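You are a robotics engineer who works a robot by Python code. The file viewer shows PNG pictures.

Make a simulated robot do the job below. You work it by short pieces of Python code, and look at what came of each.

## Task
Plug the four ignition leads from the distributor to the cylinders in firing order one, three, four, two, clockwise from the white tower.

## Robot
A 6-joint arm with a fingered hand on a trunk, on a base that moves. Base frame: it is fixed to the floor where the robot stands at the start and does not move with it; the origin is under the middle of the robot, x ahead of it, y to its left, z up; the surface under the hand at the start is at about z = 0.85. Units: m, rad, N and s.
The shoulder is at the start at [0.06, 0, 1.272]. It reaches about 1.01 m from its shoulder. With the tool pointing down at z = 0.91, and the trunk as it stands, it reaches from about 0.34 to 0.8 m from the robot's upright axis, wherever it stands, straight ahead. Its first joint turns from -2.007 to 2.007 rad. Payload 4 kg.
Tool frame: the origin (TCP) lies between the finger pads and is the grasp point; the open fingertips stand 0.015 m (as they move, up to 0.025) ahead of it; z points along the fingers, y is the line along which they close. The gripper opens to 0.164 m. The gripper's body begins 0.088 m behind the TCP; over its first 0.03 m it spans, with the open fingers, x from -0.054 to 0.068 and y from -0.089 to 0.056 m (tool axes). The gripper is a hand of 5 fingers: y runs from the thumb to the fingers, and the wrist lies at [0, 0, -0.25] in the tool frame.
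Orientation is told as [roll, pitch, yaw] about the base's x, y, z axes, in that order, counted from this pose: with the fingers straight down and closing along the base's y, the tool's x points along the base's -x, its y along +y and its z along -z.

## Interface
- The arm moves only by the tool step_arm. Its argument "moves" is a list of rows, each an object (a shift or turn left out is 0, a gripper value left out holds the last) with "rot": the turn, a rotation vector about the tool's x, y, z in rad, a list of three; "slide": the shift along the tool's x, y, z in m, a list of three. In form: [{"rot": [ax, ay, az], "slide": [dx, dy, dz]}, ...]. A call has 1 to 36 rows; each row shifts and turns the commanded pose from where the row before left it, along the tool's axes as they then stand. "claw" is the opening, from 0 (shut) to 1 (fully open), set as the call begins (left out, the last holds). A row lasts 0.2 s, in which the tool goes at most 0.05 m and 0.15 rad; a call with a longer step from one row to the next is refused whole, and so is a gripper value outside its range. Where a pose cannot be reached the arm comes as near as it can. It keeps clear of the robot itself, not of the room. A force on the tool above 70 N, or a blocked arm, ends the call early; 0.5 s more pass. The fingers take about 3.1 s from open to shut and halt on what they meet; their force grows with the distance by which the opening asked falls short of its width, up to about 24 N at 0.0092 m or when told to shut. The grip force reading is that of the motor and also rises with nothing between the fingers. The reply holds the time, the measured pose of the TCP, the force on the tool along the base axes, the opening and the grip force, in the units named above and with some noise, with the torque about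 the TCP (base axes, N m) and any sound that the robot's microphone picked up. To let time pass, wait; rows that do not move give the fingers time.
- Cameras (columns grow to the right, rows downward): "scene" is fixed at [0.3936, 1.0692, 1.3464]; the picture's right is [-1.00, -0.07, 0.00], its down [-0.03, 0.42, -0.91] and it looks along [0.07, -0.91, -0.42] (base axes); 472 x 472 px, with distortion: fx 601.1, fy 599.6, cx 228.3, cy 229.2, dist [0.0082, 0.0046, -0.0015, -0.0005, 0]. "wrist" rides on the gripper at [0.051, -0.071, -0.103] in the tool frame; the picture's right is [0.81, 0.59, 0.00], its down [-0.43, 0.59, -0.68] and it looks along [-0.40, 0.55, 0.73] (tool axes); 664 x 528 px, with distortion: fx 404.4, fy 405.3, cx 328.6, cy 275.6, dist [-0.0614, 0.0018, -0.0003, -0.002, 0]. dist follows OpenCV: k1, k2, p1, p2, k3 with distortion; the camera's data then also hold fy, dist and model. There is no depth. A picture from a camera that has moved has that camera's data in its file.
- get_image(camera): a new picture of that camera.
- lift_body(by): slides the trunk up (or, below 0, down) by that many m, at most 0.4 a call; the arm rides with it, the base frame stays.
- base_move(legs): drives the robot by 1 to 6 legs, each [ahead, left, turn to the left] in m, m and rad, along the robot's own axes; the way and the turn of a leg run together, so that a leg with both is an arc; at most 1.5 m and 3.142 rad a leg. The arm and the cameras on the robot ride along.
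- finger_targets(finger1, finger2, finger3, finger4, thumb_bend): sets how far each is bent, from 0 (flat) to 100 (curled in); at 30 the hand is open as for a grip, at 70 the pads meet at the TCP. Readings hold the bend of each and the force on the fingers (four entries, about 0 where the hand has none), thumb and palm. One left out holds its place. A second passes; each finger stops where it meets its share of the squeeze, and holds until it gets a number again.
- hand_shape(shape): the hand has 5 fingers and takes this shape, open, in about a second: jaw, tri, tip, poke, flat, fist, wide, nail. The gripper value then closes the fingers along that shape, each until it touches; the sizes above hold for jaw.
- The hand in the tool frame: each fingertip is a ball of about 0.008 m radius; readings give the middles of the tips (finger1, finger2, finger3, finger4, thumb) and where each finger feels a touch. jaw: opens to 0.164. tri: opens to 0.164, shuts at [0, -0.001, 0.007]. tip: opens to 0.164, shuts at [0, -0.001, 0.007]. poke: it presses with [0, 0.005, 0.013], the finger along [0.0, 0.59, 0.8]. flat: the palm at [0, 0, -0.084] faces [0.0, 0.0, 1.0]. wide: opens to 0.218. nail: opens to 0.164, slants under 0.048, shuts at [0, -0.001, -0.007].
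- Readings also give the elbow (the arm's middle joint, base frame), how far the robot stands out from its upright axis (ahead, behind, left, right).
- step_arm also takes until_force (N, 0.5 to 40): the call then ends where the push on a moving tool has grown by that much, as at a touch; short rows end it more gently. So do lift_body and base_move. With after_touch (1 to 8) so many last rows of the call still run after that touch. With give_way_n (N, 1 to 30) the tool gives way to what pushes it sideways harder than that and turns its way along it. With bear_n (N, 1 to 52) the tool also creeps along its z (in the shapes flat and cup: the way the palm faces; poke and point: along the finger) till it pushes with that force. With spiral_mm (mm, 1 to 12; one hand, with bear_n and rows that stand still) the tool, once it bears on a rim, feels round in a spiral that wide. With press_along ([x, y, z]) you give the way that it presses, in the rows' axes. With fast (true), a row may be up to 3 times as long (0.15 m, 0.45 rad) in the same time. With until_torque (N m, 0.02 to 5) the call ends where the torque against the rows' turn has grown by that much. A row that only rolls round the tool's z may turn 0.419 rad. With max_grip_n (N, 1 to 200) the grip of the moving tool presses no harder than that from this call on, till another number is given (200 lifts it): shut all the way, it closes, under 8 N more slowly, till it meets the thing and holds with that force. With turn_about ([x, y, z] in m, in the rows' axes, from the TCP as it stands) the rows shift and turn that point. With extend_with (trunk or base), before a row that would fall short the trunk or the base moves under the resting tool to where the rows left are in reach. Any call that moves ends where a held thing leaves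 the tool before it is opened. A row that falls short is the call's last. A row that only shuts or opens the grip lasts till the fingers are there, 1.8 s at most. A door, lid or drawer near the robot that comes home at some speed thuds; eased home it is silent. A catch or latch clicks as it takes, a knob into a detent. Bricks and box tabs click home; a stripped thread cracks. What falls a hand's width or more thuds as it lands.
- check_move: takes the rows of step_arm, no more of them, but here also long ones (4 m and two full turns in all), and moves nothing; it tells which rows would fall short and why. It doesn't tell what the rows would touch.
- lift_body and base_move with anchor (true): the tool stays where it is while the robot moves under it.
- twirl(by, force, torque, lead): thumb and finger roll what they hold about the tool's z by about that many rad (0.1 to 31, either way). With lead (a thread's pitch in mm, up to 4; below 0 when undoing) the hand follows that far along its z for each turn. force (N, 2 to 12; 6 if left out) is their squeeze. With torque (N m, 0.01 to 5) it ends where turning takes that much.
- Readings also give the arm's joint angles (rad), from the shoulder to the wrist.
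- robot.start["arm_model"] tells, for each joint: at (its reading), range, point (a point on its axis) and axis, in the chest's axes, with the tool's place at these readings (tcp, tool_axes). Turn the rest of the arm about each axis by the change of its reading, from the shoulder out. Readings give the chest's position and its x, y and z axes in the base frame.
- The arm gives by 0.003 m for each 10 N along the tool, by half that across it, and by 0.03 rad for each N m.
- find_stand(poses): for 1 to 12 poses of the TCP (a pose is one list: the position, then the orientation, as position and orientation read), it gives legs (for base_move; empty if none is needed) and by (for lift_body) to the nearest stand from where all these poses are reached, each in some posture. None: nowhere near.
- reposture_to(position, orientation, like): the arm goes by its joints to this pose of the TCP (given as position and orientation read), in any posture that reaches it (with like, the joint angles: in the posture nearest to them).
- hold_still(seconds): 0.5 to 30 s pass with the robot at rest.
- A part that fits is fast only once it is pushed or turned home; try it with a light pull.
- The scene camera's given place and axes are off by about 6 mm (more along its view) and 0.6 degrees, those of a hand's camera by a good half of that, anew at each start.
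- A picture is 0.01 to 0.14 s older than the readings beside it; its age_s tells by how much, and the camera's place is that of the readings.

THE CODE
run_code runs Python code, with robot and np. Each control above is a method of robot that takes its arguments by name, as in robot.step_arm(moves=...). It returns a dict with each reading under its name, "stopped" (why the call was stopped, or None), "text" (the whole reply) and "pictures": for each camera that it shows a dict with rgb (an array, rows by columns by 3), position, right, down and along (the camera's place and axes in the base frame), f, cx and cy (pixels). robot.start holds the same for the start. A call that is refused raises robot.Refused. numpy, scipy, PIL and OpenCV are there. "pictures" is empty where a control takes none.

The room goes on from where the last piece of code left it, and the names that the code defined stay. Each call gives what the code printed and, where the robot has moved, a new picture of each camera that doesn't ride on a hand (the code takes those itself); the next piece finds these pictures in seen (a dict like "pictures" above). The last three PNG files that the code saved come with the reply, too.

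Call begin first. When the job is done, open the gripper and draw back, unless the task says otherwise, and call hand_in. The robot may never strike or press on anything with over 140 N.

Request:
begin()

```text
The code runs in /workdir/runs/start0.
clock: 0.0
position: [0.5165, -0.0266, 1.1726]
orientation: [-0.002, 0.002, -0.001]
ft_force: [0.2, -0.5, -0.3]
torque: [0.01, -0.04, 0.01]
gripper_width: 0.1639
grasp_force: 0.1
shape: jaw
bend: [30.0, 30.0, 30.0, 30.0, 30.0]
finger forces: [0.1, 0.1, 0.0, 0.1, 0.0, 0.0]
fingertips: [[0.0849, -0.0279, 0.0069], [0.0535, 0.0731, 0.0076], [-0.0533, 0.0732, 0.0071], [-0.0849, -0.028, 0.0068], [-0.0001, -0.0897, 0.0068]]
joint angles: [0.059, 0.169, 0.0, 1.983, 0.0, 0.99, -1.63]
elbow: [0.1552, -0.0042, 1.615]
trunk travel left (down, up): [-0.8, 0.19]
robot x, y, heading: [-0.0033, 0.001, -0.002]
stands out: [0.614, 0.308, 0.308, 0.308]
chest position: [0.0007, 0.0012, 1.2718]
chest axes: [[1.0, 0.0, -0.0011], [0.0, 1.0, -0.0008], [0.0011, 0.0008, 1.0]]
at 0 s; pictures: scene
```

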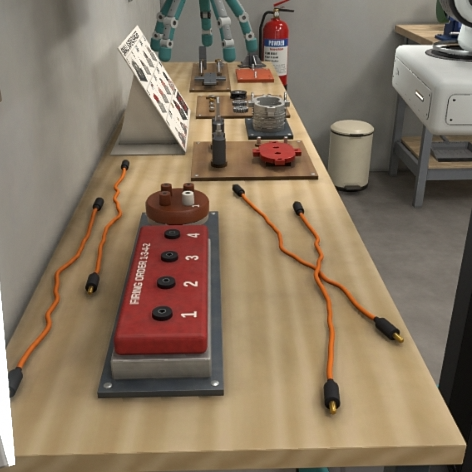

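```python
import numpy as np, cv2, json
from PIL import Image
s=robot.start
print({k:(v if k!='pictures' else None) for k,v in s.items()})
for c,p in s['pictures'].items(): print(c,{k:v for k,v in p.items() if k!='rgb'})
r=robot.get_image(camera='wrist')
p=r['pictures']['wrist']
print({k:v for k,v in p.items() if k!='rgb'})
Image.fromarray(p['rgb']).resize((1328,1056),Image.LANCZOS).save('w.png')
Image.fromarray(s['pictures']['scene']['rgb']).resize((1416,1416),Image.LANCZOS).save('s.png')
```

```text
{'stopped': None, 'text': 'clock: 0.0\nposition: [0.5165, -0.0266, 1.1726]\norientation: [-0.002, 0.002, -0.001]\nft_force: [0.2, -0.5, -0.3]\ntorque: [0.01, -0.04, 0.01]\ngripper_width: 0.1639\ngrasp_force: 0.1\nshape: jaw\nbend: [30.0, 30.0, 30.0, 30.0, 30.0]\nfinger forces: [0.1, 0.1, 0.0, 0.1, 0.0, 0.0]\nfingertips: [[0.0849, -0.0279, 0.0069], [0.0535, 0.0731, 0.0076], [-0.0533, 0.0732, 0.0071], [-0.0849, -0.028, 0.0068], [-0.0001, -0.0897, 0.0068]]\njoint angles: [0.059, 0.169, 0.0, 1.983, 0.0, 0.99, -1.63]\nelbow: [0.1552, -0.0042, 1.615]\ntrunk travel left (down, up): [-0.8, 0.19]\nrobot x, y, heading: [-0.0033, 0.001, -0.002]\nstands out: [0.614, 0.308, 0.308, 0.308]\nchest position: [0.0007, 0.0012, 1.2718]\nchest axes: [[1.0, 0.0, -0.0011], [0.0, 1.0, -0.0008], [0.0011, 0.0008, 1.0]]', 'clock': 0.0, 'position': [0.5165, -0.0266, 1.1726], 'orientation': [-0.002, 0.002, -0.001], 'ft_force': [0.2, -0.5, -0.3], 'torque': [0.01, -0.04, 0.01], 'gripper_width': 0.1639, 'grasp_force': 0.1, 'shape': 'jaw', 'bend': [30.0, 30.0, 30.0, 30.0, 30.0], 'finger forces': [0.1, 0.1, 0.0, 0.1, 0.0, 0.0], 'fingertips': [[0.0849, -0.0279, 0.0069], [0.0535, 0.0731, 0.0076], [-0.0533, 0.0732, 0.0071], [-0.0849, -0.028, 0.0068], [-0.0001, -0.0897, 0.0068]], 'joint angles': [0.059, 0.169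, 0.0, 1.983, 0.0, 0.99, -1.63], 'elbow': [0.1552, -0.0042, 1.615], 'trunk travel left (down, up)': [-0.8, 0.19], 'robot x, y, heading': [-0.0033, 0.001, -0.002], 'stands out': [0.614, 0.308, 0.308, 0.308], 'chest position': [0.0007, 0.0012, 1.2718], 'chest axes': [[1.0, 0.0, -0.0011], [0.0, 1.0, -0.0008], [0.0011, 0.0008, 1.0]], 'pictures': None, 'arm_model': {'at': [0.06004, 0.16982, 0.0, 1.98287, -0.00017, 0.9889, -1.63066], 'range': [[-1.95477, 1.95477], [-0.31416, 2.70526], [0.0, 0.0], [0.03491, 2.56563], [-2.86234, 2.86234], [-1.41372, 1.41372], [-3.00197, 3.00197]], 'point': [[0.0587, -0.0009, -0.0996], [0.0586, -0.001, 0.0004], [0.0763, -0.0021, 0.1047], [0.1561, -0.0071, 0.3416], [0.2854, -0.0148, 0.3032], [0.5148, -0.0285, 0.1524], [0.5148, -0.0285, 0.0824]], 'axis': [[0.0011, 0.0008, -1.0], [0.06, 0.9982, 0.0008], [0.0, 0.0, 0.0], [0.06, 0.9982, 0.0008], [0.8345, -0.0497, -0.5487], [0.0599, 0.9982, 0.0007], [0.0011, 0.0006, -1.0]], 'slides': [False, False, False, False, False, False, False], 'tcp': [0.515, -0.0283, -0.0977], 'tool_axes': [[-1.0, 0.0001, -0.0011], [0.0001, 1.0, 0.0006], [0.0011, 0.0006, -1.0]]}}
scene {'position': array([0.3936, 1.0692, 1.3464]), 'right': array([-0.9973, -0.0728,  0.    ]), 'down': array([-0.0304,  0.4165, -0.9086]), 'along': array([ 0.0661, -0.9062, -0.4176]), 'f': 601.1, 'cx': 228.3, 'cy': 229.2, 'fy': 599.6, 'dist': array([ 0.0082,  0.0046, -0.0015, -0.0005,  0.    ]), 'model': 'radial', 'age_s': 0.03}
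wrist {'position': array([ 0.4662, -0.0984,  1.2757]), 'right': array([-8.091e-01,  5.878e-01, -3.000e-04]), 'down': array([0.4327, 0.5959, 0.6765]), 'along': array([ 0.3978,  0.5472, -0.7364]), 'f': 404.4, 'cx': 328.6, 'cy': 275.6, 'fy': 405.3, 'dist': array([-0.0614,  0.0018, -0.0003, -0.002 ,  0.    ]), 'model': 'radial', 'age_s': 0.031}
{'position': array([ 0.4662, -0.0984,  1.2757]), 'right': array([-8.091e-01,  5.878e-01, -3.000e-04]), 'down': array([0.4327, 0.5959, 0.6765]), 'along': array([ 0.3978,  0.5472, -0.7364]), 'f': 404.4, 'cx': 328.6, 'cy': 275.6, 'fy': 405.3, 'dist': array([-0.0614,  0.0018, -0.0003, -0.002 ,  0.    ]), 'model': 'radial', 'age_s': 0.031}
at 0 s; pictures: w.png, s.png
```

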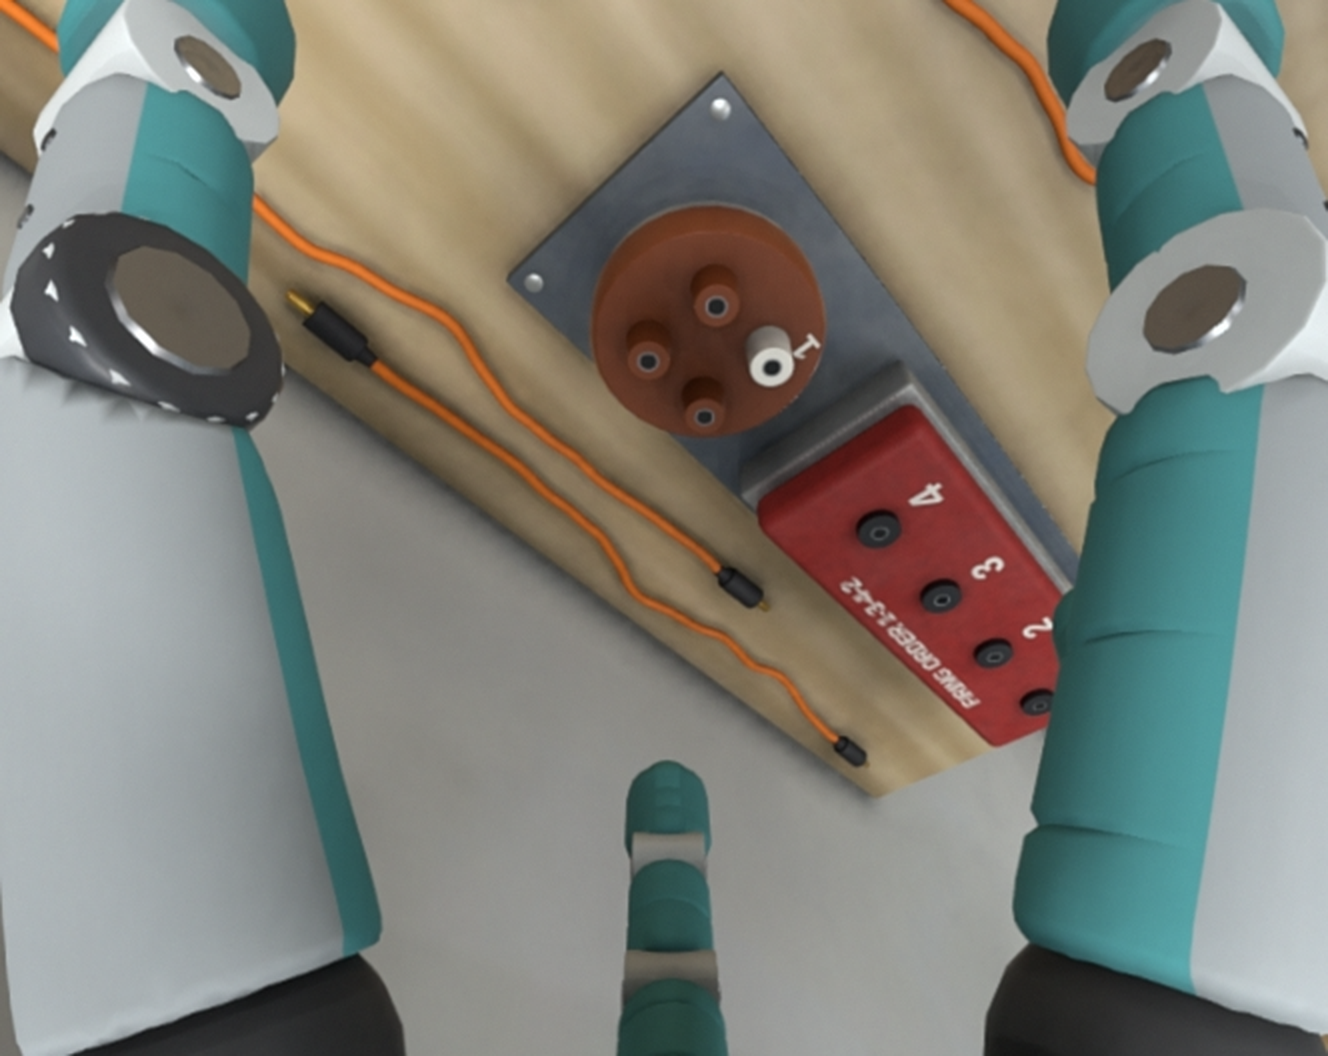

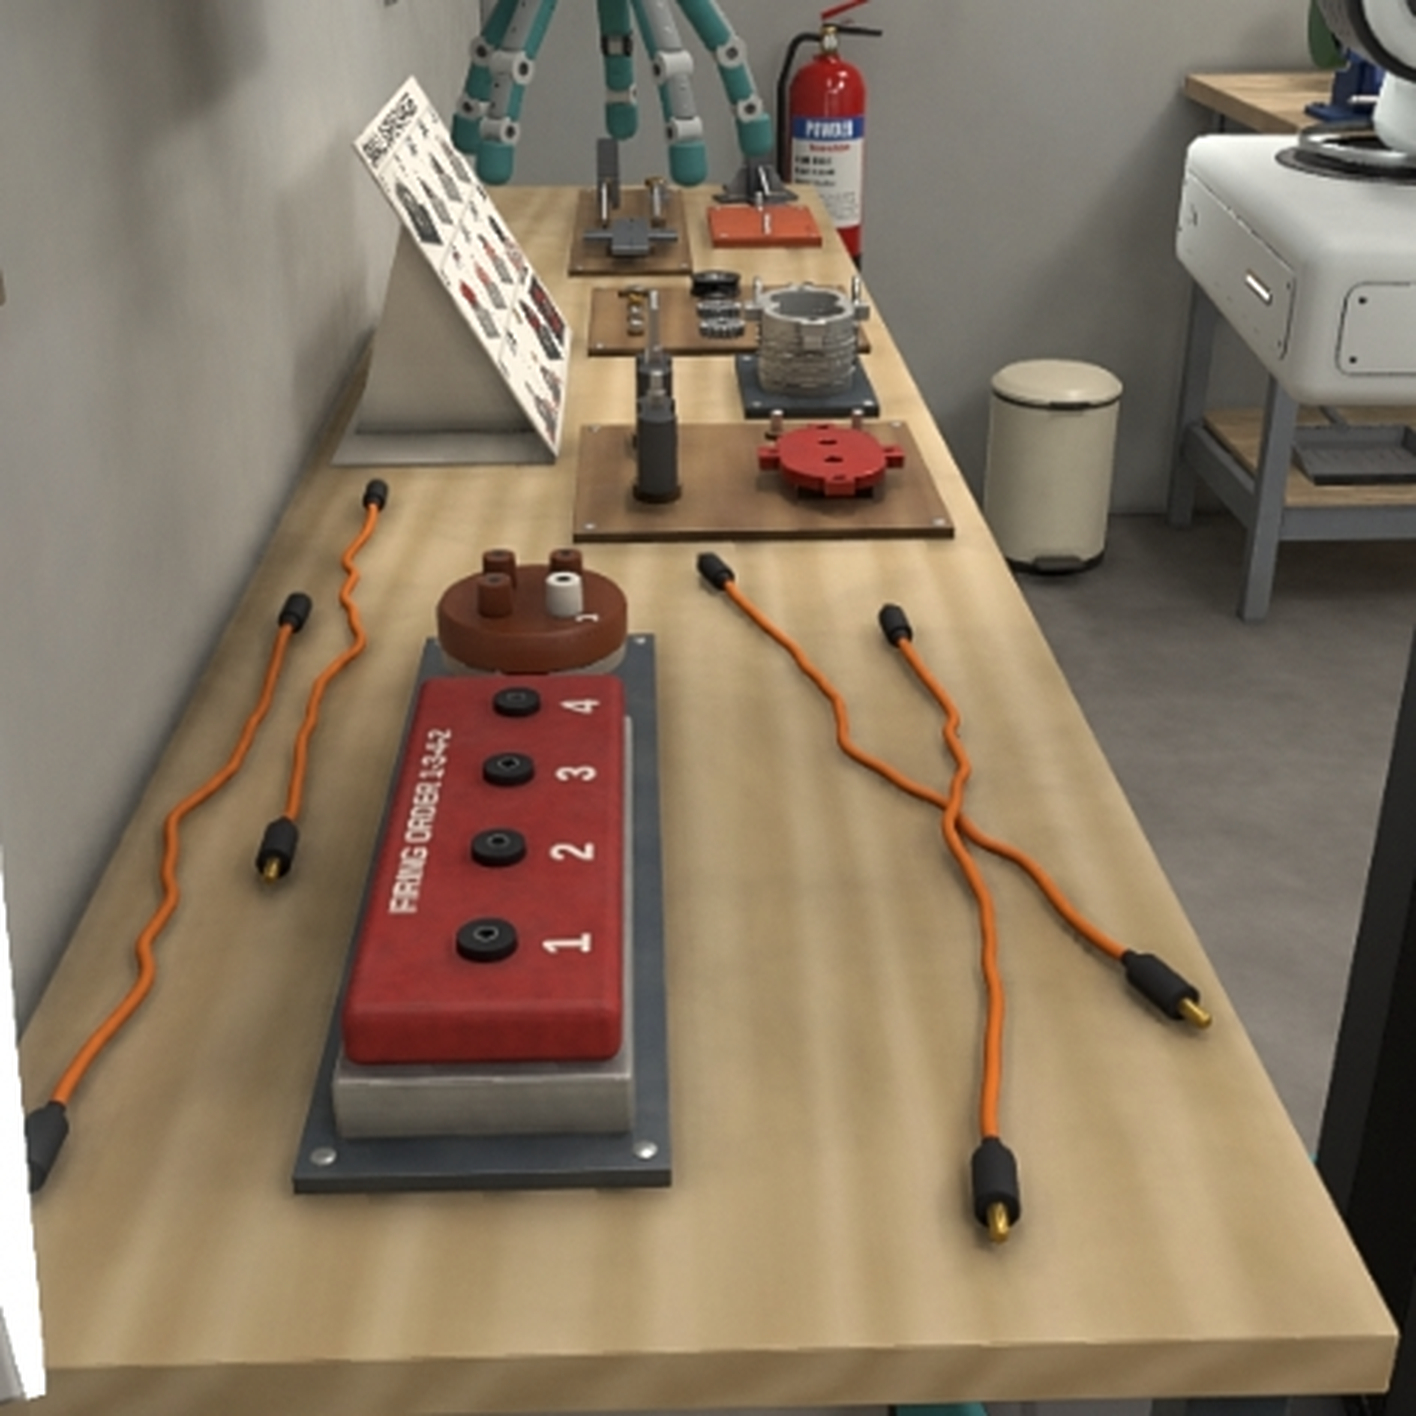

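```python
import numpy as np, cv2, time
from PIL import Image, ImageDraw
from scipy.spatial.transform import Rotation as Rot
np.set_printoptions(precision=4,suppress=True,linewidth=150)
R0=np.diag([-1.,1,-1])
def o2R(o): return Rot.from_euler('xyz',o).as_matrix()@R0
def R2o(R): return Rot.from_matrix(R@R0.T).as_euler('xyz')
def Kof(p): return np.array([[p['f'],0,p['cx']],[0,p['fy'],p['cy']],[0,0,1.]])
def camR(p):
    M=np.array([p['right'],p['down'],p['along']]).T
    u,_,vt=np.linalg.svd(M); return u@vt
def ray(p,uv):
    n=cv2.undistortPoints(np.array([[uv]],float),Kof(p),np.array(p['dist']))[0,0]
    d=camR(p)@np.array([n[0],n[1],1]); return np.array(p['position']),d/np.linalg.norm(d)
def onz(p,uv,z):
    o,d=ray(p,uv); return o+d*(z-o[2])/d[2]
def proj(p,X):
    X=np.atleast_2d(np.array(X,float)); Xc=(X-p['position'])@camR(p)
    uv,_=cv2.projectPoints(Xc,np.zeros(3),np.zeros(3),Kof(p),np.array(p['dist'])); return uv[:,0]
def tri(obs):
    A=np.zeros((3,3));b=np.zeros(3)
    for p,uv in obs:
        o,d=ray(p,uv);M=np.eye(3)-np.outer(d,d);A+=M;b+=M@o
    X=np.linalg.solve(A,b)
    return X,[np.round(proj(p,X)[0]-uv,1) for p,uv in obs]
S0=robot.start['pictures']['scene']; W0=p
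for n,a,b in [('white',(564,579),(772,367)),('t far-wall',(499,555),(648,361)),('t far-robot',(566,554),(716,306)),('t near-wall',(494,580),(704,417)),('c4',(516,697),(879,533)),('c3',(508,763),(941,600)),('c2',(498,842),(994,657)),('c1',(486,933),(1040,706)),('plugA pin',(271,876),(766,607))]:
    print(n,tri([(S0,(np.array(a)+.5)/3-.5),(W0,(np.array(b)+.5)/2-.5)]))
for n,a in [('table corner',(1398,1330)),('wall edge',(20,1040)),('wall edge',(330,440)),('front',(1000,560)),('p',(997,1235)),('p',(990,1138)),('p',(1205,1020)),('p',(1127,960)),('p',(715,570)),('p',(895,622)),('p',(375,492)),('p',(295,610)),('p',(40,1150)),('p',(278,845)),('card',(555,462)),('card',(333,464)),('board',(573,540)),('board',(953,537))]:
    print(n,a,onz(S0,(np.array(a)+.5)/3-.5,0.858 if n=='p' else 0.85))
```

```text
white (array([0.5351, 0.0782, 0.9583]), [array([1.9, 0.4]), array([-3. ,  2.5])])
t far-wall (array([0.5788, 0.0438, 0.9587]), [array([2.3, 0.8]), array([-3.6,  3.5])])
t far-robot (array([0.5391, 0.0391, 0.9594]), [array([1.8, 0.4]), array([-3.1,  2.7])])
t near-wall (array([0.5753, 0.0831, 0.9577]), [array([2.3, 0.8]), array([-3.4,  3.2])])
c4 (array([0.543 , 0.211 , 0.9421]), [array([2.2, 0.5]), array([-2.6,  2. ])])
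c3 (array([0.5358, 0.284 , 0.9403]), [array([2.1, 0.5]), array([-2.2,  1.6])])
c2 (array([0.5285, 0.3585, 0.938 ]), [array([2.2, 0.5]), array([-2. ,  1.4])])
c1 (array([0.5208, 0.4329, 0.9366]), [array([2.5, 0.5]), array([-2. ,  1.3])])
plugA pin (array([0.6574, 0.2923, 0.8738]), [array([3.1, 1.3]), array([-2.5,  2.5])])
table corner (1398, 1330) [0.1672 0.5428 0.85  ]
wall edge (20, 1040) [0.7505 0.4036 0.85  ]
wall edge (330, 440) [ 0.847  -0.5432  0.85  ]
front (1000, 560) [ 0.2453 -0.2658  0.85  ]
p (997, 1235) [0.3125 0.5115 0.858 ]
p (990, 1138) [0.3105 0.4523 0.858 ]
p (1205, 1020) [0.2045 0.3594 0.858 ]
p (1127, 960) [0.233  0.3112 0.858 ]
p (715, 570) [ 0.4646 -0.2071  0.858 ]
p (895, 622) [ 0.3321 -0.1137  0.858 ]
p (375, 492) [ 0.7636 -0.3711  0.858 ]
p (295, 610) [ 0.7598 -0.1048  0.858 ]
p (40, 1150) [0.7051 0.4887 0.858 ]
p (278, 845) [0.6777 0.2299 0.858 ]
card (555, 462) [ 0.6265 -0.4914  0.85  ]
card (333, 464) [ 0.8256 -0.4703  0.85  ]
board (573, 540) [ 0.5835 -0.2871  0.85  ]
board (953, 537) [ 0.2786 -0.3163  0.85  ]
at 0 s; pictures: none, as the robot has not moved
```

```python
LOG=[]
def st(r):
    global cur
    if 'position' in r: cur=r
    return r
cur=robot.start
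def P(): return np.array(cur['position'],float)
def RR(): return o2R(cur['orientation'])
def brief(r=None):
    r=r or cur
    print('t',r.get('clock'),'pos',r['position'],'ori',r['orientation'],'F',r['ft_force'],'T',r['torque'],'w',r['gripper_width'],'gf',r['grasp_force'],'stop',r['stopped'])
def snap(cam='wrist'):
    r=robot.get_image(camera=cam); p=r['pictures'][cam]
    if 'position' in r: st(r)
    p['tcp']=P(); p['R']=RR(); p['cam']=cam
    return p
def save(p,name,sc=2,box=None):
    im=Image.fromarray(p['rgb'] if isinstance(p,dict) else p)
    if box: im=im.crop(box)
    im.resize((int(im.width*sc),int(im.height*sc)),Image.LANCZOS).save(name)
r=robot.get_image(camera='wrist'); print(r.keys()); print(r['text'])
ims=[];ims2=[]
for sh in ['tri','tip','nail']:
    st(robot.hand_shape(shape=sh))
    for c in [0.3,0.1]:
        r=st(robot.step_arm(moves=[{}]*6,claw=c))
        print(sh,c,r['gripper_width'],r['fingertips'],r['bend'], list(r['pictures'].keys()))
        ims.append(snap()['rgb']); ims2.append(snap('scene')['rgb'][0:100,130:290])
save(np.vstack([np.hstack(ims[0::2]),np.hstack(ims[1::2])]),'a.png',1)
save(np.vstack([np.hstack(ims2[0::2]),np.hstack(ims2[1::2])]),'b.png',3)
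```

```text
dict_keys(['stopped', 'text', 'taken', 'pictures'])
taken
tri 0.3 0.0481 [[0.11, -0.0355, -0.0082], [0.0185, 0.0281, 0.007], [-0.0183, 0.0265, 0.0073], [-0.1095, -0.0359, -0.0079], [-0.0001, -0.0327, 0.0069]] [3.0, 58.0, 58.0, 3.0, 58.0] []
tri 0.1 0.0164 [[0.1117, -0.0369, -0.0107], [0.0103, 0.0135, 0.006], [-0.0107, 0.0136, 0.0058], [-0.1117, -0.0372, -0.0109], [0.0, -0.0158, 0.0062]] [0.0, 66.0, 66.0, 0.0, 66.0] []
tip 0.3 0.0501 [[0.1128, -0.037, -0.0114], [0.0191, 0.0263, 0.0063], [-0.0187, 0.0257, 0.0053], [-0.1129, -0.0363, -0.0112], [0.0, -0.0318, 0.0073]] [0.0, 58.0, 58.0, 0.0, 58.0] []
tip 0.1 0.017 [[0.1128, -0.037, -0.0114], [0.0098, 0.0131, 0.007], [-0.0102, 0.0136, 0.0064], [-0.1129, -0.0363, -0.0112], [0.0003, -0.0154, 0.0067]] [0.0, 66.0, 66.0, 0.0, 66.0] []
nail 0.3 0.049 [[0.1127, -0.0359, -0.01], [0.0185, 0.026, -0.0072], [-0.019, 0.0264, -0.0068], [-0.1117, -0.0357, -0.0099], [-0.0007, -0.0316, -0.0068]] [0.0, 62.0, 62.0, 0.0, 51.0] []
nail 0.1 0.0166 [[0.1117, -0.0353, -0.0092], [0.0084, 0.0128, -0.0082], [-0.0095, 0.0133, -0.0079], [-0.1109, -0.0362, -0.0091], [0.0, -0.0161, -0.0076]] [0.0, 72.0, 72.0, 0.0, 60.0] []
at 21 s; pictures: scene, a.png, b.png
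```

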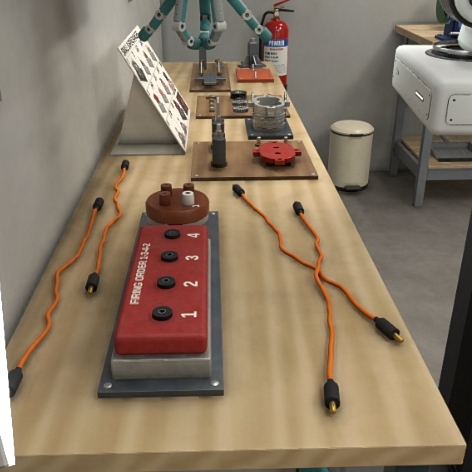

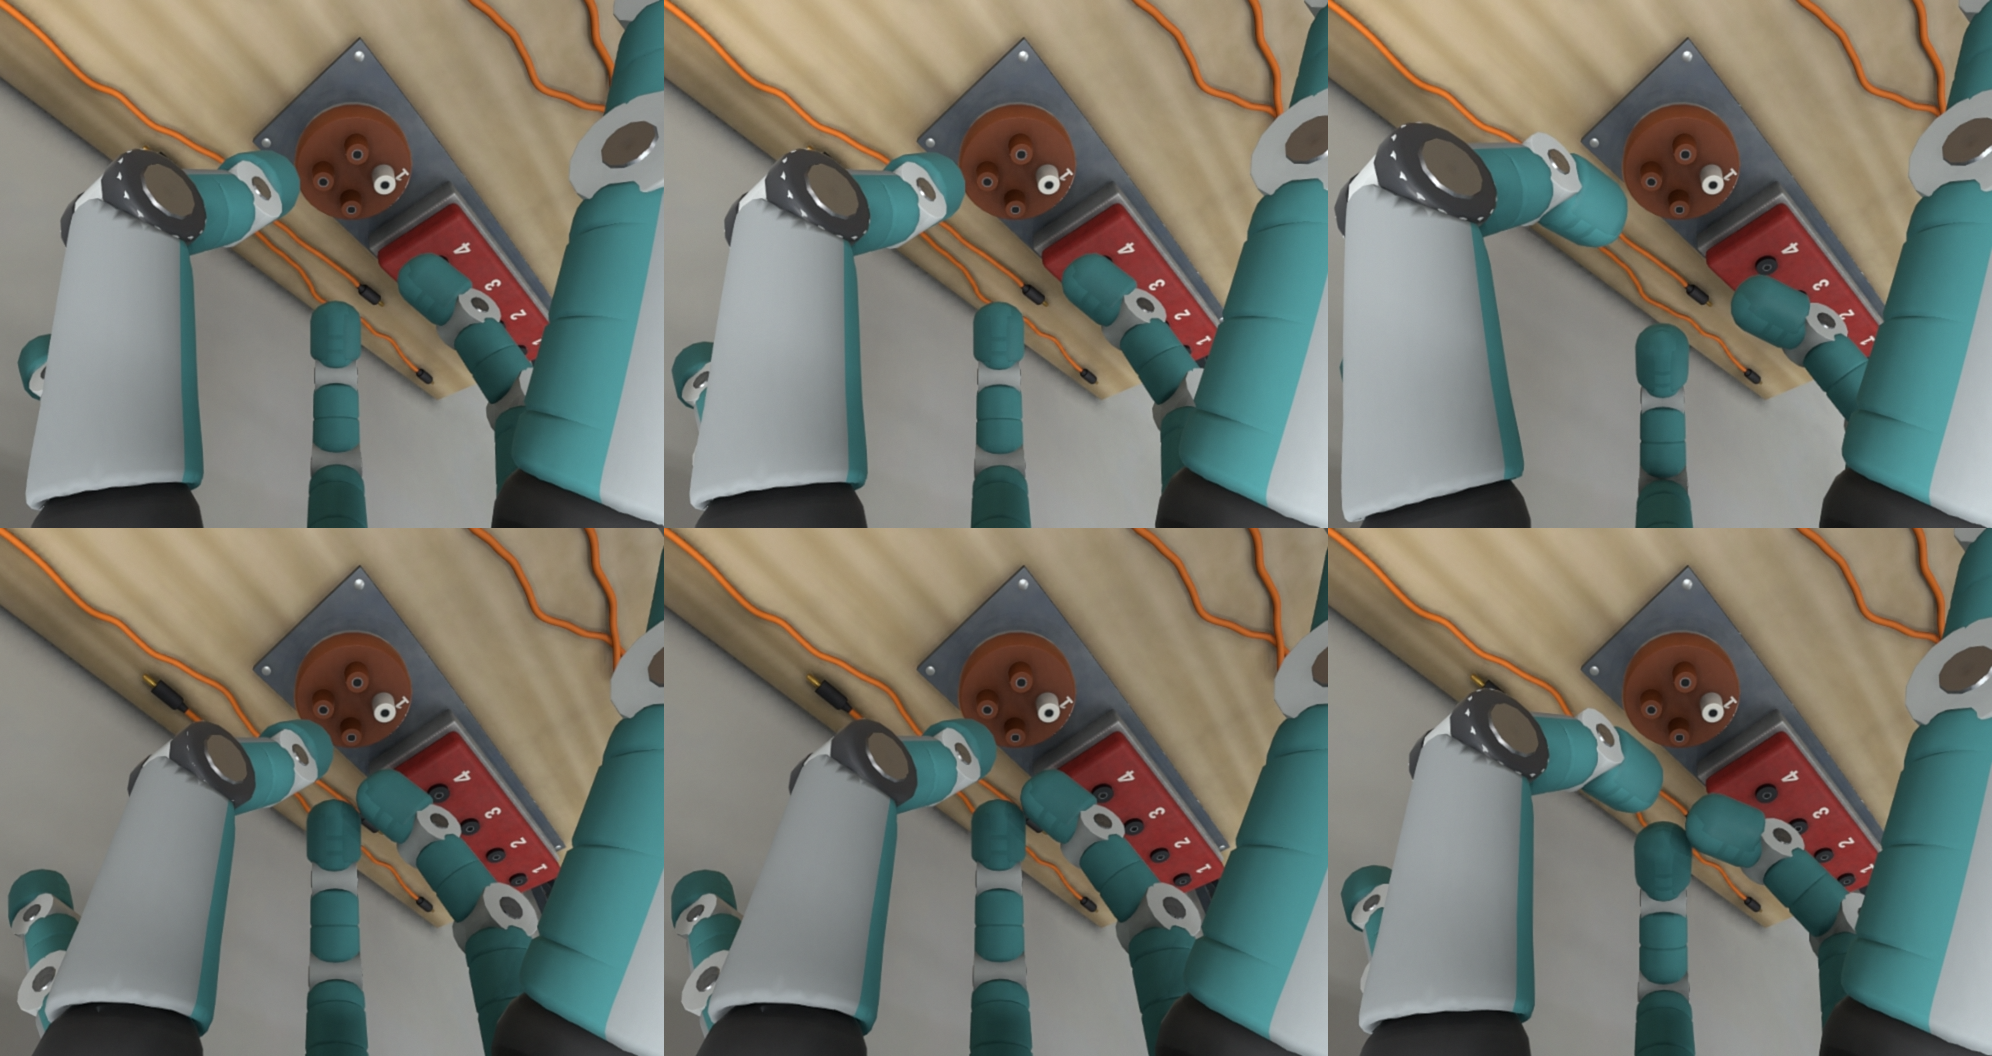

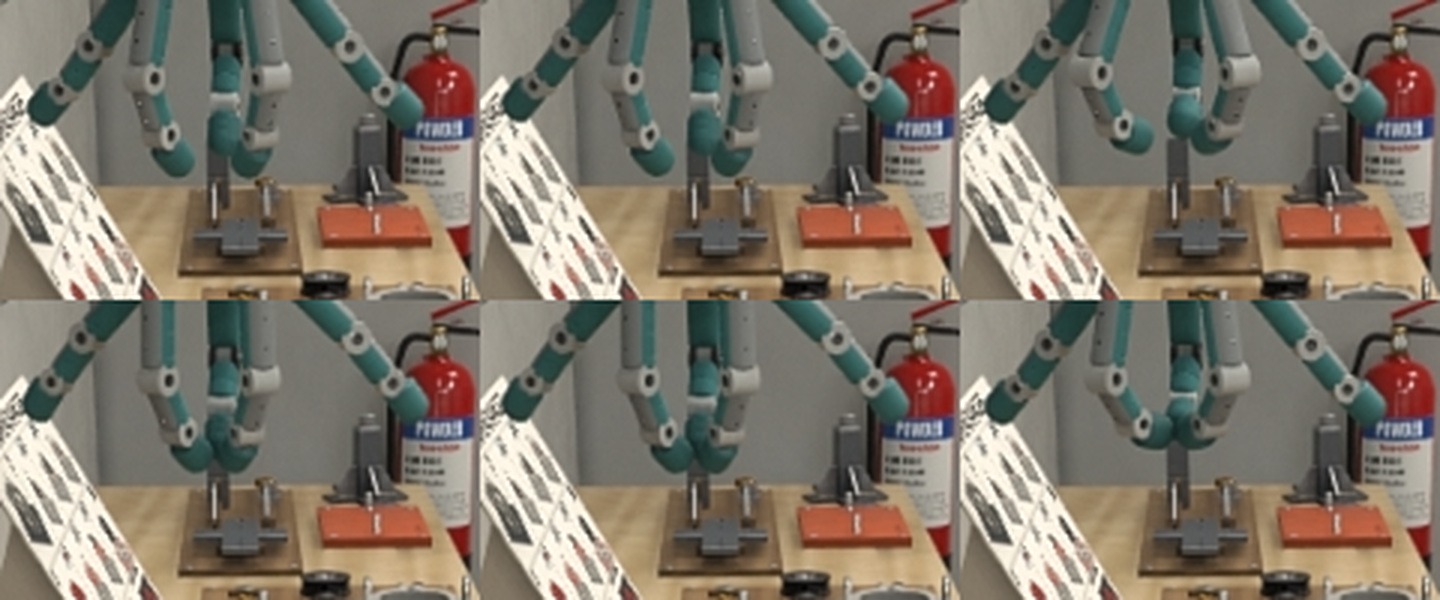

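```python
def snap(cam='wrist'):
    r=robot.get_image(camera=cam); p=r['pictures'][cam]
    p['tcp']=P(); p['R']=RR(); p['cam']=cam
    return p
st(robot.hand_shape(shape='tri'))
ims=[];ims2=[]
for a,b in [(50,55),(70,55),(85,55),(100,55),(100,62),(100,67)]:
    r=st(robot.finger_targets(finger1=a,finger4=a,finger2=b,finger3=b,thumb_bend=b))
    r=st(robot.hold_still(seconds=1.5))
    print(a,b,r['gripper_width'],r['fingertips'],r['bend'],r['finger forces'])
    ims.append(snap()['rgb']); ims2.append(snap('scene')['rgb'][0:100,130:290])
print(r['text'])
save(np.vstack([np.hstack(ims[:3]),np.hstack(ims[3:])]),'a.png',1)
save(np.vstack([np.hstack(ims2[:3]),np.hstack(ims2[3:])]),'b.png',3)
```

```text
50 55 0.0481 [[0.059, -0.0186, 0.0104], [0.0229, 0.0321, 0.0068], [-0.0224, 0.0325, 0.0077], [-0.059, -0.0191, 0.011], [-0.0003, -0.0395, 0.0072]] [43.0, 55.0, 55.0, 43.0, 55.0] [0.0, 0.1, 0.0, 0.0, 0.0, 0.1]
70 55 0.0224 [[0.0083, -0.0018, 0.0078], [0.0229, 0.0321, 0.0068], [-0.0224, 0.0325, 0.0077], [-0.0086, -0.0041, 0.007], [-0.0003, -0.0395, 0.0072]] [70.0, 55.0, 55.0, 70.0, 55.0] [0.0, 0.0, 0.0, 0.0, 0.0, 0.0]
85 55 0.0257 [[0.0058, 0.0008, 0.0041], [0.0229, 0.0321, 0.0068], [-0.0224, 0.0325, 0.0077], [-0.0057, 0.0013, 0.0035], [-0.0003, -0.0395, 0.0072]] [72.0, 55.0, 55.0, 72.0, 55.0] [0.1, 0.0, 0.1, 0.0, 0.1, 0.0]
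100 55 0.026 [[0.0055, 0.0009, 0.0031], [0.0229, 0.0321, 0.0068], [-0.0224, 0.0325, 0.0077], [-0.0049, 0.0003, 0.0026], [-0.0003, -0.0395, 0.0072]] [72.0, 55.0, 55.0, 72.0, 55.0] [0.0, 0.0, 0.0, 0.0, 0.0, 0.1]
100 62 0.012 [[0.0064, 0.0026, 0.0026], [0.0138, 0.0202, 0.0068], [-0.0138, 0.0194, 0.0073], [-0.0049, 0.0003, 0.0026], [-0.0001, -0.025, 0.0066]] [72.0, 62.0, 62.0, 72.0, 62.0] [0.0, 0.0, 0.0, 0.0, 0.0, 0.0]
100 67 0.0022 [[0.0063, 0.0008, 0.0026], [0.0091, 0.0137, 0.0081], [-0.0095, 0.0131, 0.0076], [-0.0049, 0.0003, 0.0026], [0.0004, -0.0156, 0.0074]] [72.0, 65.0, 65.0, 72.0, 67.0] [0.1, 0.0, 0.0, 0.1, 0.0, 0.1]
clock: 37.5
position: [0.5157, -0.0263, 1.1724]
orientation: [-0.002, 0.002, -0.001]
ft_force: [0.7, 1.2, -0.7]
mean force: [-0.09, -0.08, 0.08]
torque: [0.0, -0.02, 0.03]
gripper_width: 0.0022
grasp_force: 0.1
shape: fingers
bend: [72.0, 65.0, 65.0, 72.0, 67.0]
finger forces: [0.1, 0.0, 0.0, 0.1, 0.0, 0.1]
fingertips: [[0.0063, 0.0008, 0.0026], [0.0091, 0.0137, 0.0081], [-0.0095, 0.0131, 0.0076], [-0.0049, 0.0003, 0.0026], [0.0004, -0.0156, 0.0074]]
joint angles: [0.061, 0.168, 0.0, 1.986, -0.002, 0.99, -1.63]
elbow: [0.1563, -0.005, 1.6123]
trunk travel left (down, up): [-0.8, 0.19]
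robot x, y, heading: [-0.0033, 0.001, -0.002]
stands out: [0.574, 0.308, 0.308, 0.308]
chest position: [0.0007, 0.0012, 1.2718]
chest axes: [[1.0, 0.0, -0.0011], [0.0, 1.0, -0.0008], [0.0011, 0.0008, 1.0]]
at 38 s; pictures: scene, a.png, b.png
```

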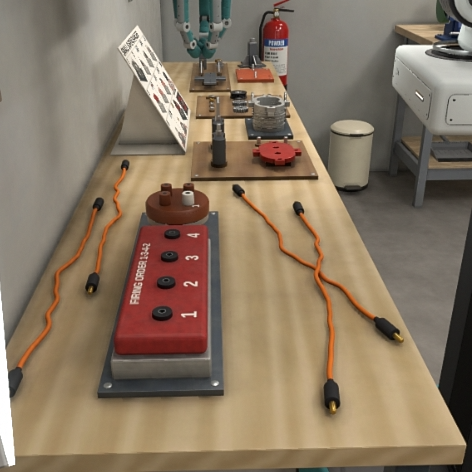

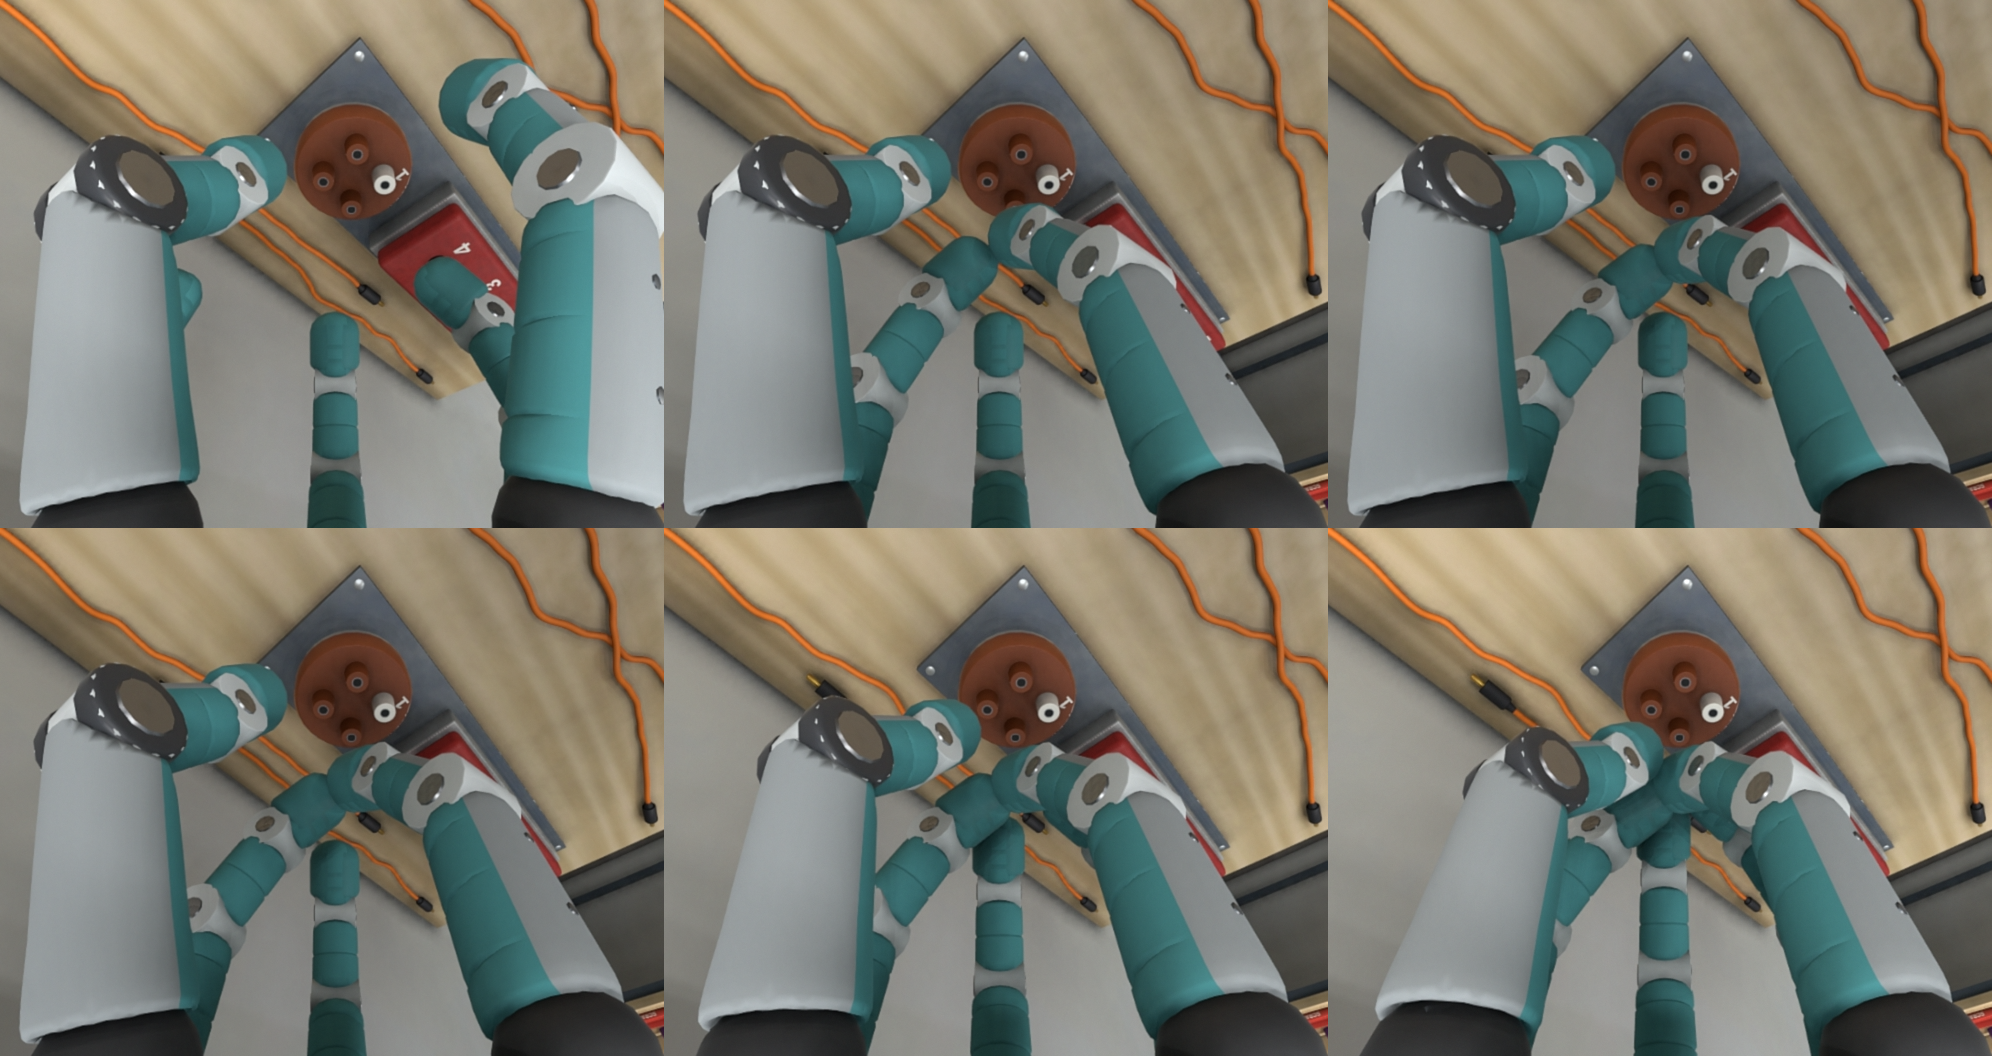

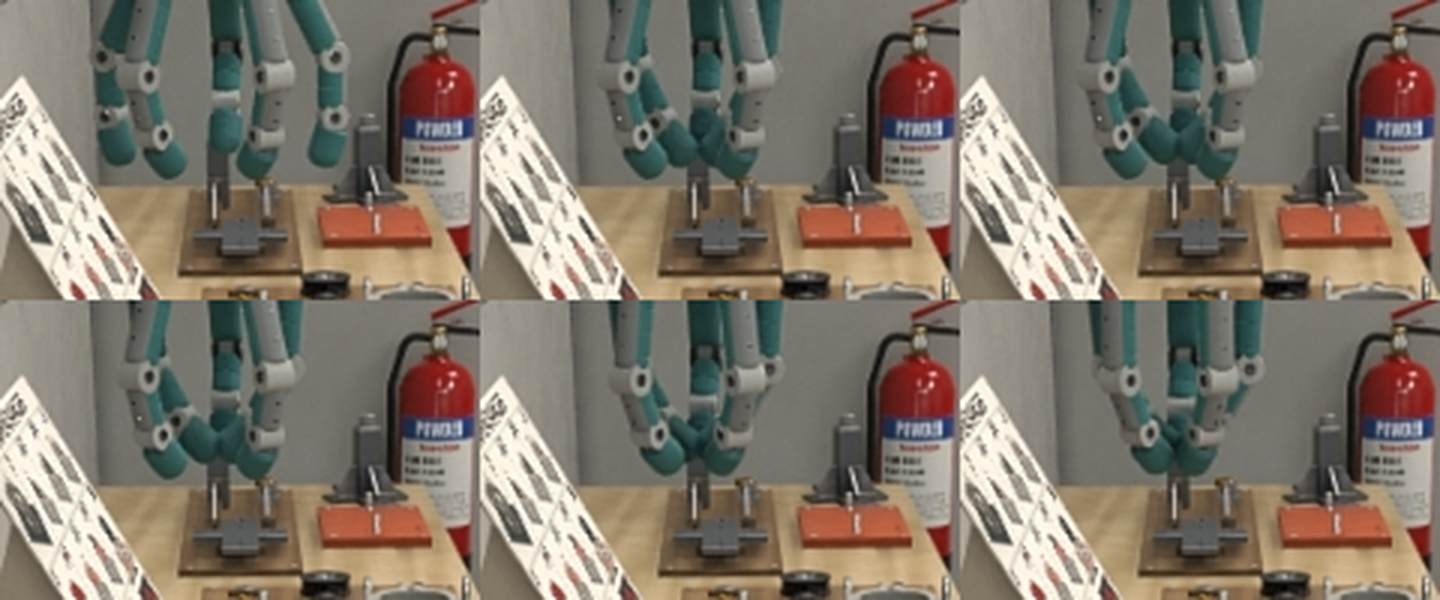

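```python
st(robot.finger_targets(finger1=30,finger4=60,finger2=50,finger3=50,thumb_bend=50)); st(robot.hold_still(seconds=1.5))
ims=[];ims2=[]
for a,b in [(75,50),(80,50),(85,50),(90,50),(100,50),(100,64)]:
    r=st(robot.finger_targets(finger1=30,finger4=a,finger2=b,finger3=b,thumb_bend=b))
    r=st(robot.hold_still(seconds=1.0))
    print(a,b,r['gripper_width'],r['fingertips'],r['bend'],r['finger forces'])
    ims.append(snap()['rgb']); ims2.append(snap('scene')['rgb'][0:100,130:290])
save(np.vstack([np.hstack(ims[:3]),np.hstack(ims[3:])]),'a.png',0.7)
save(np.vstack([np.hstack(ims2[:3]),np.hstack(ims2[3:])]),'b.png',3)
```

```text
75 50 0.0729 [[0.0852, -0.0279, 0.0068], [0.0293, 0.0397, 0.0069], [-0.029, 0.0391, 0.0072], [0.0011, 0.0007, 0.0002], [-0.0006, -0.0494, 0.0068]] [30.0, 50.0, 50.0, 75.0, 50.0] [0.0, 0.0, 0.0, 0.0, 0.1, 0.0]
80 50 0.0729 [[0.0852, -0.0279, 0.0068], [0.0293, 0.0397, 0.0069], [-0.029, 0.0391, 0.0072], [0.0082, 0.0026, -0.0089], [-0.0006, -0.0494, 0.0068]] [30.0, 50.0, 50.0, 80.0, 50.0] [0.0, 0.0, 0.0, 0.0, 0.1, 0.0]
85 50 0.0729 [[0.0852, -0.0279, 0.0068], [0.0293, 0.0397, 0.0069], [-0.029, 0.0391, 0.0072], [0.0138, 0.0042, -0.0166], [-0.0006, -0.0494, 0.0068]] [30.0, 50.0, 50.0, 85.0, 50.0] [0.0, 0.1, 0.1, 0.0, 0.0, 0.0]
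90 50 0.0729 [[0.0852, -0.0279, 0.0068], [0.0293, 0.0397, 0.0069], [-0.029, 0.0391, 0.0072], [0.0172, 0.0055, -0.0275], [-0.0006, -0.0494, 0.0068]] [30.0, 50.0, 50.0, 90.0, 50.0] [0.0, 0.1, 0.0, 0.0, 0.0, 0.0]
100 50 0.0729 [[0.0852, -0.0279, 0.0068], [0.0293, 0.0397, 0.0069], [-0.029, 0.0391, 0.0072], [0.0205, 0.0071, -0.0472], [-0.0006, -0.0494, 0.0068]] [30.0, 50.0, 50.0, 100.0, 50.0] [0.0, 0.1, 0.1, 0.1, 0.2, 0.1]
100 64 0.0708 [[0.0852, -0.0279, 0.0068], [0.0127, 0.0151, 0.0066], [-0.0124, 0.0167, 0.0067], [0.0205, 0.0071, -0.0472], [-0.0002, -0.0214, 0.0072]] [30.0, 64.0, 64.0, 100.0, 64.0] [0.0, 0.0, 0.0, 0.1, 0.1, 0.1]
at 53 s; pictures: scene, a.png, b.png
```

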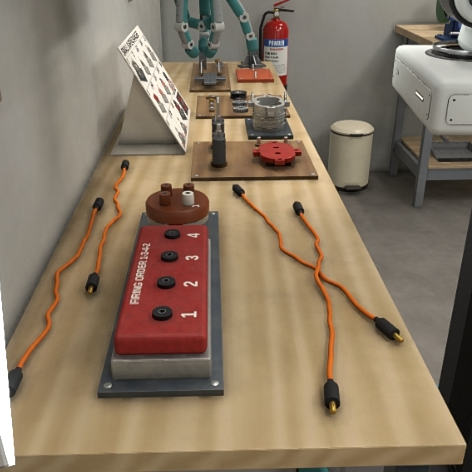

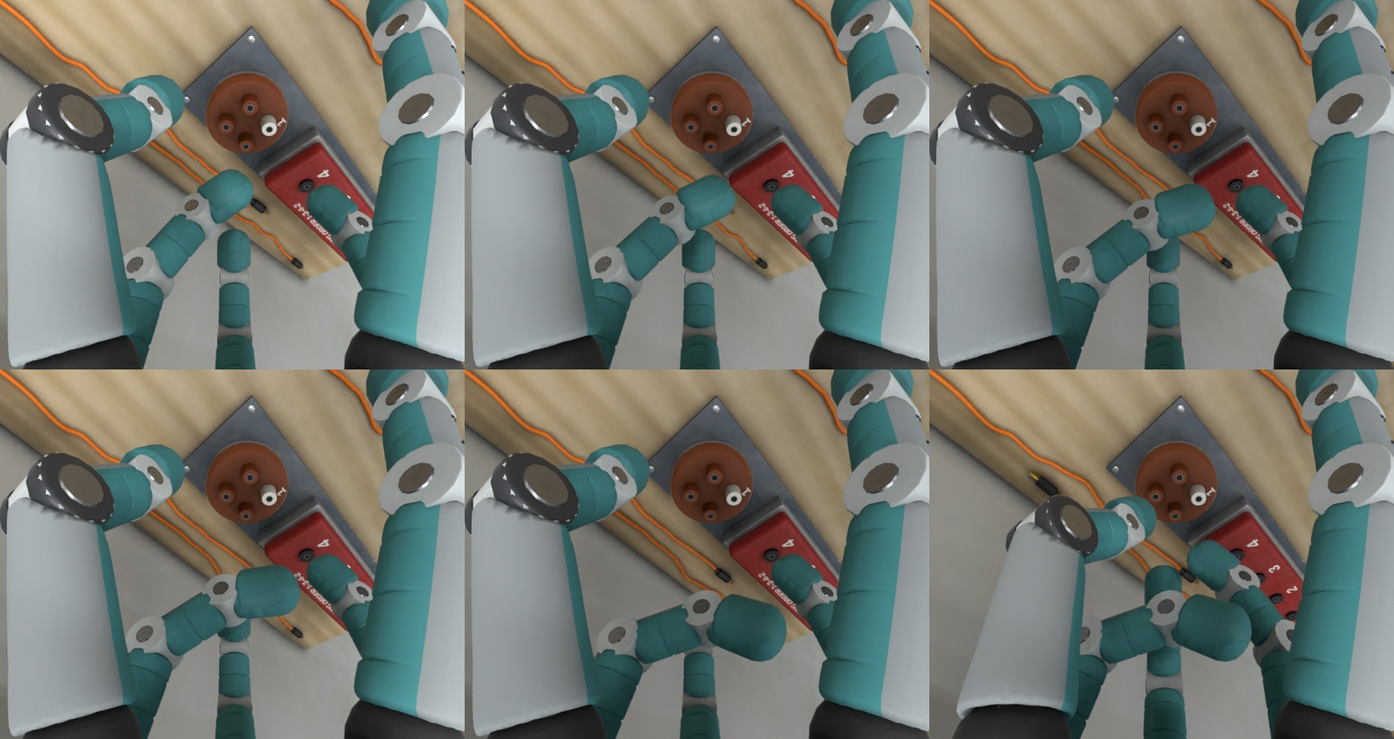

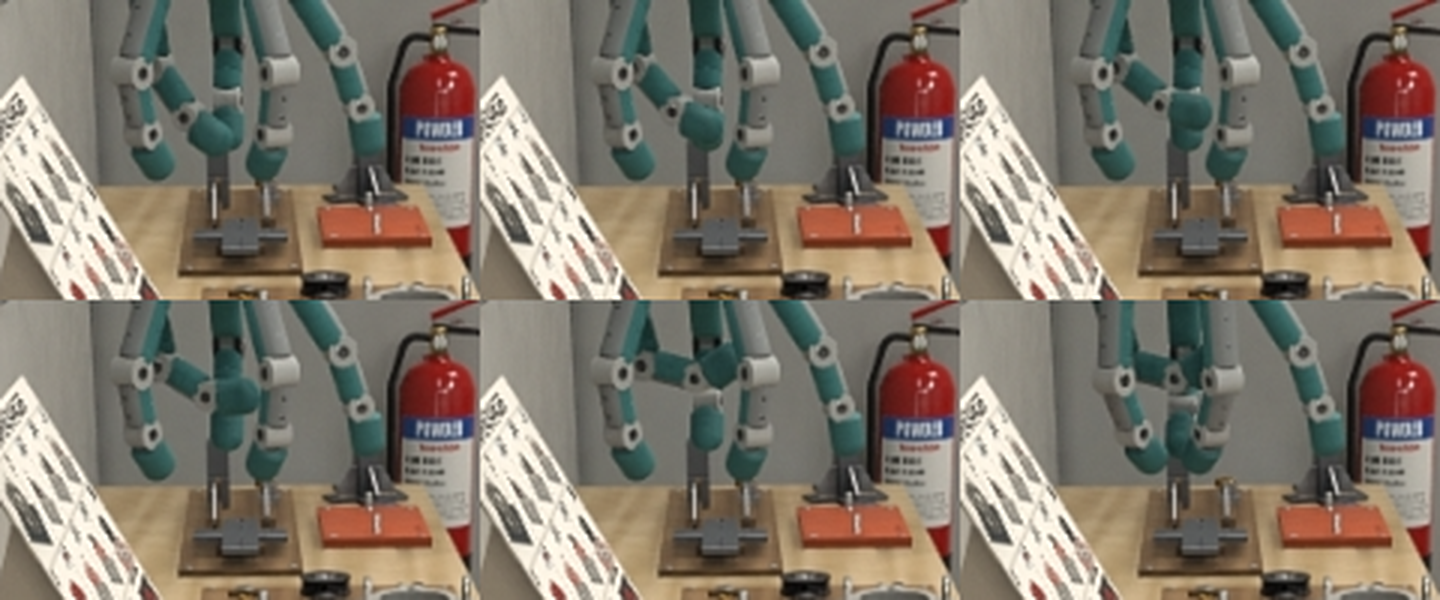

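```python
from scipy.spatial.transform import Slerp
def rows_between(p0,Ra,p1,Rb,ds=0.03,dr=0.1,nmin=1):
    p0=np.array(p0,float);p1=np.array(p1,float)
    rv=Rot.from_matrix(Ra.T@Rb).as_rotvec()
    n=int(max(nmin,np.ceil(np.linalg.norm(p1-p0)/ds),np.ceil(np.linalg.norm(rv)/dr)))
    rows=[];R=Ra.copy();dR=Rot.from_rotvec(rv/n).as_matrix()
    for i in range(n):
        rows.append({'rot':[float(v) for v in rv/n],'slide':[float(v) for v in R.T@((p1-p0)/n)]}); R=R@dR
    return rows
def goto(p,R=None,ds=0.03,dr=0.1,fix=1,tol=0.0012,check=True,**kw):
    R=RR() if R is None else R
    p=np.array(p,float)
    rows=rows_between(P(),RR(),p,R,ds,dr)
    while rows:
        r=st(robot.step_arm(moves=rows[:36],**kw)); rows=rows[36:]
        if r['stopped']:
            print('STOPPED',r['stopped']); return r
    for k in range(fix):
        e=np.linalg.norm(P()-p); a=np.linalg.norm(Rot.from_matrix(RR().T@R).as_rotvec())
        if e>0.02 or a>0.1: print('FAR OFF',e,a, r['text'][:300]); return r
        if e>tol or a>0.012:
            r=st(robot.step_arm(moves=rows_between(P(),RR(),p,R,ds,dr),**kw))
    return r
def chk(wps,p0=None,Ra=None):
    p0=P() if p0 is None else p0; Ra=RR() if Ra is None else Ra
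    rows=[]
    for p,R in wps:
        rows+=rows_between(p0,Ra,p,R,0.12,0.35); p0,Ra=p,R
    return robot.check_move(moves=rows)['text']
def Ryaw(d,pitch=0,roll=0): return o2R(np.radians([roll,pitch,d]))
st(robot.finger_targets(finger1=15,finger4=30,finger2=30,finger3=30,thumb_bend=15)); st(robot.hold_still(seconds=2))
print(chk([([0.5,0.1,1.12],Ryaw(0))]))
V=[W0]; W0['tcp']=np.array(robot.start['position']); W0['R']=o2R(robot.start['orientation']); W0['cam']='wrist'
goto([0.48,0.12,1.13],Ryaw(0)); brief(); V.append(snap())
goto([0.42,0.2,1.13],Ryaw(-54)); brief(); V.append(snap())
goto([0.48,0.3,1.13],Ryaw(-110)); brief(); V.append(snap()); print(cur['joint angles'])
for i in (1,2,3): save(V[i],f'v{i}.png',1.5)
```

```text
every row is in reach
fingertips at the last pose, as now bent (base frame): [[0.398, 0.066, 1.125], [0.447, 0.172, 1.114], [0.553, 0.172, 1.115], [0.576, 0.075, 1.113], [0.501, -0.009, 1.125]]
t 58.1 pos [0.4816, 0.1206, 1.1291] ori [0.005, -0.005, 0.0] F [0.4, -0.1, -0.4] T [-0.01, 0.05, 0.01] w 0.1126 gf 0.0 stop None
t 60.7 pos [0.4205, 0.1995, 1.1292] ori [0.001, 0.004, -0.942] F [0.3, 0.0, -0.3] T [-0.01, 0.03, 0.02] w 0.1126 gf 0.0 stop None
t 63.7 pos [0.4786, 0.3016, 1.1298] ori [0.003, 0.006, -1.92] F [-0.2, -0.2, -0.4] T [-0.03, -0.01, 0.02] w 0.1126 gf 0.0 stop None
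[-0.621, 0.367, 0.0, 1.833, 0.003, 0.934, 0.969]
at 64 s; pictures: scene, v1.png, v2.png, v3.png
```

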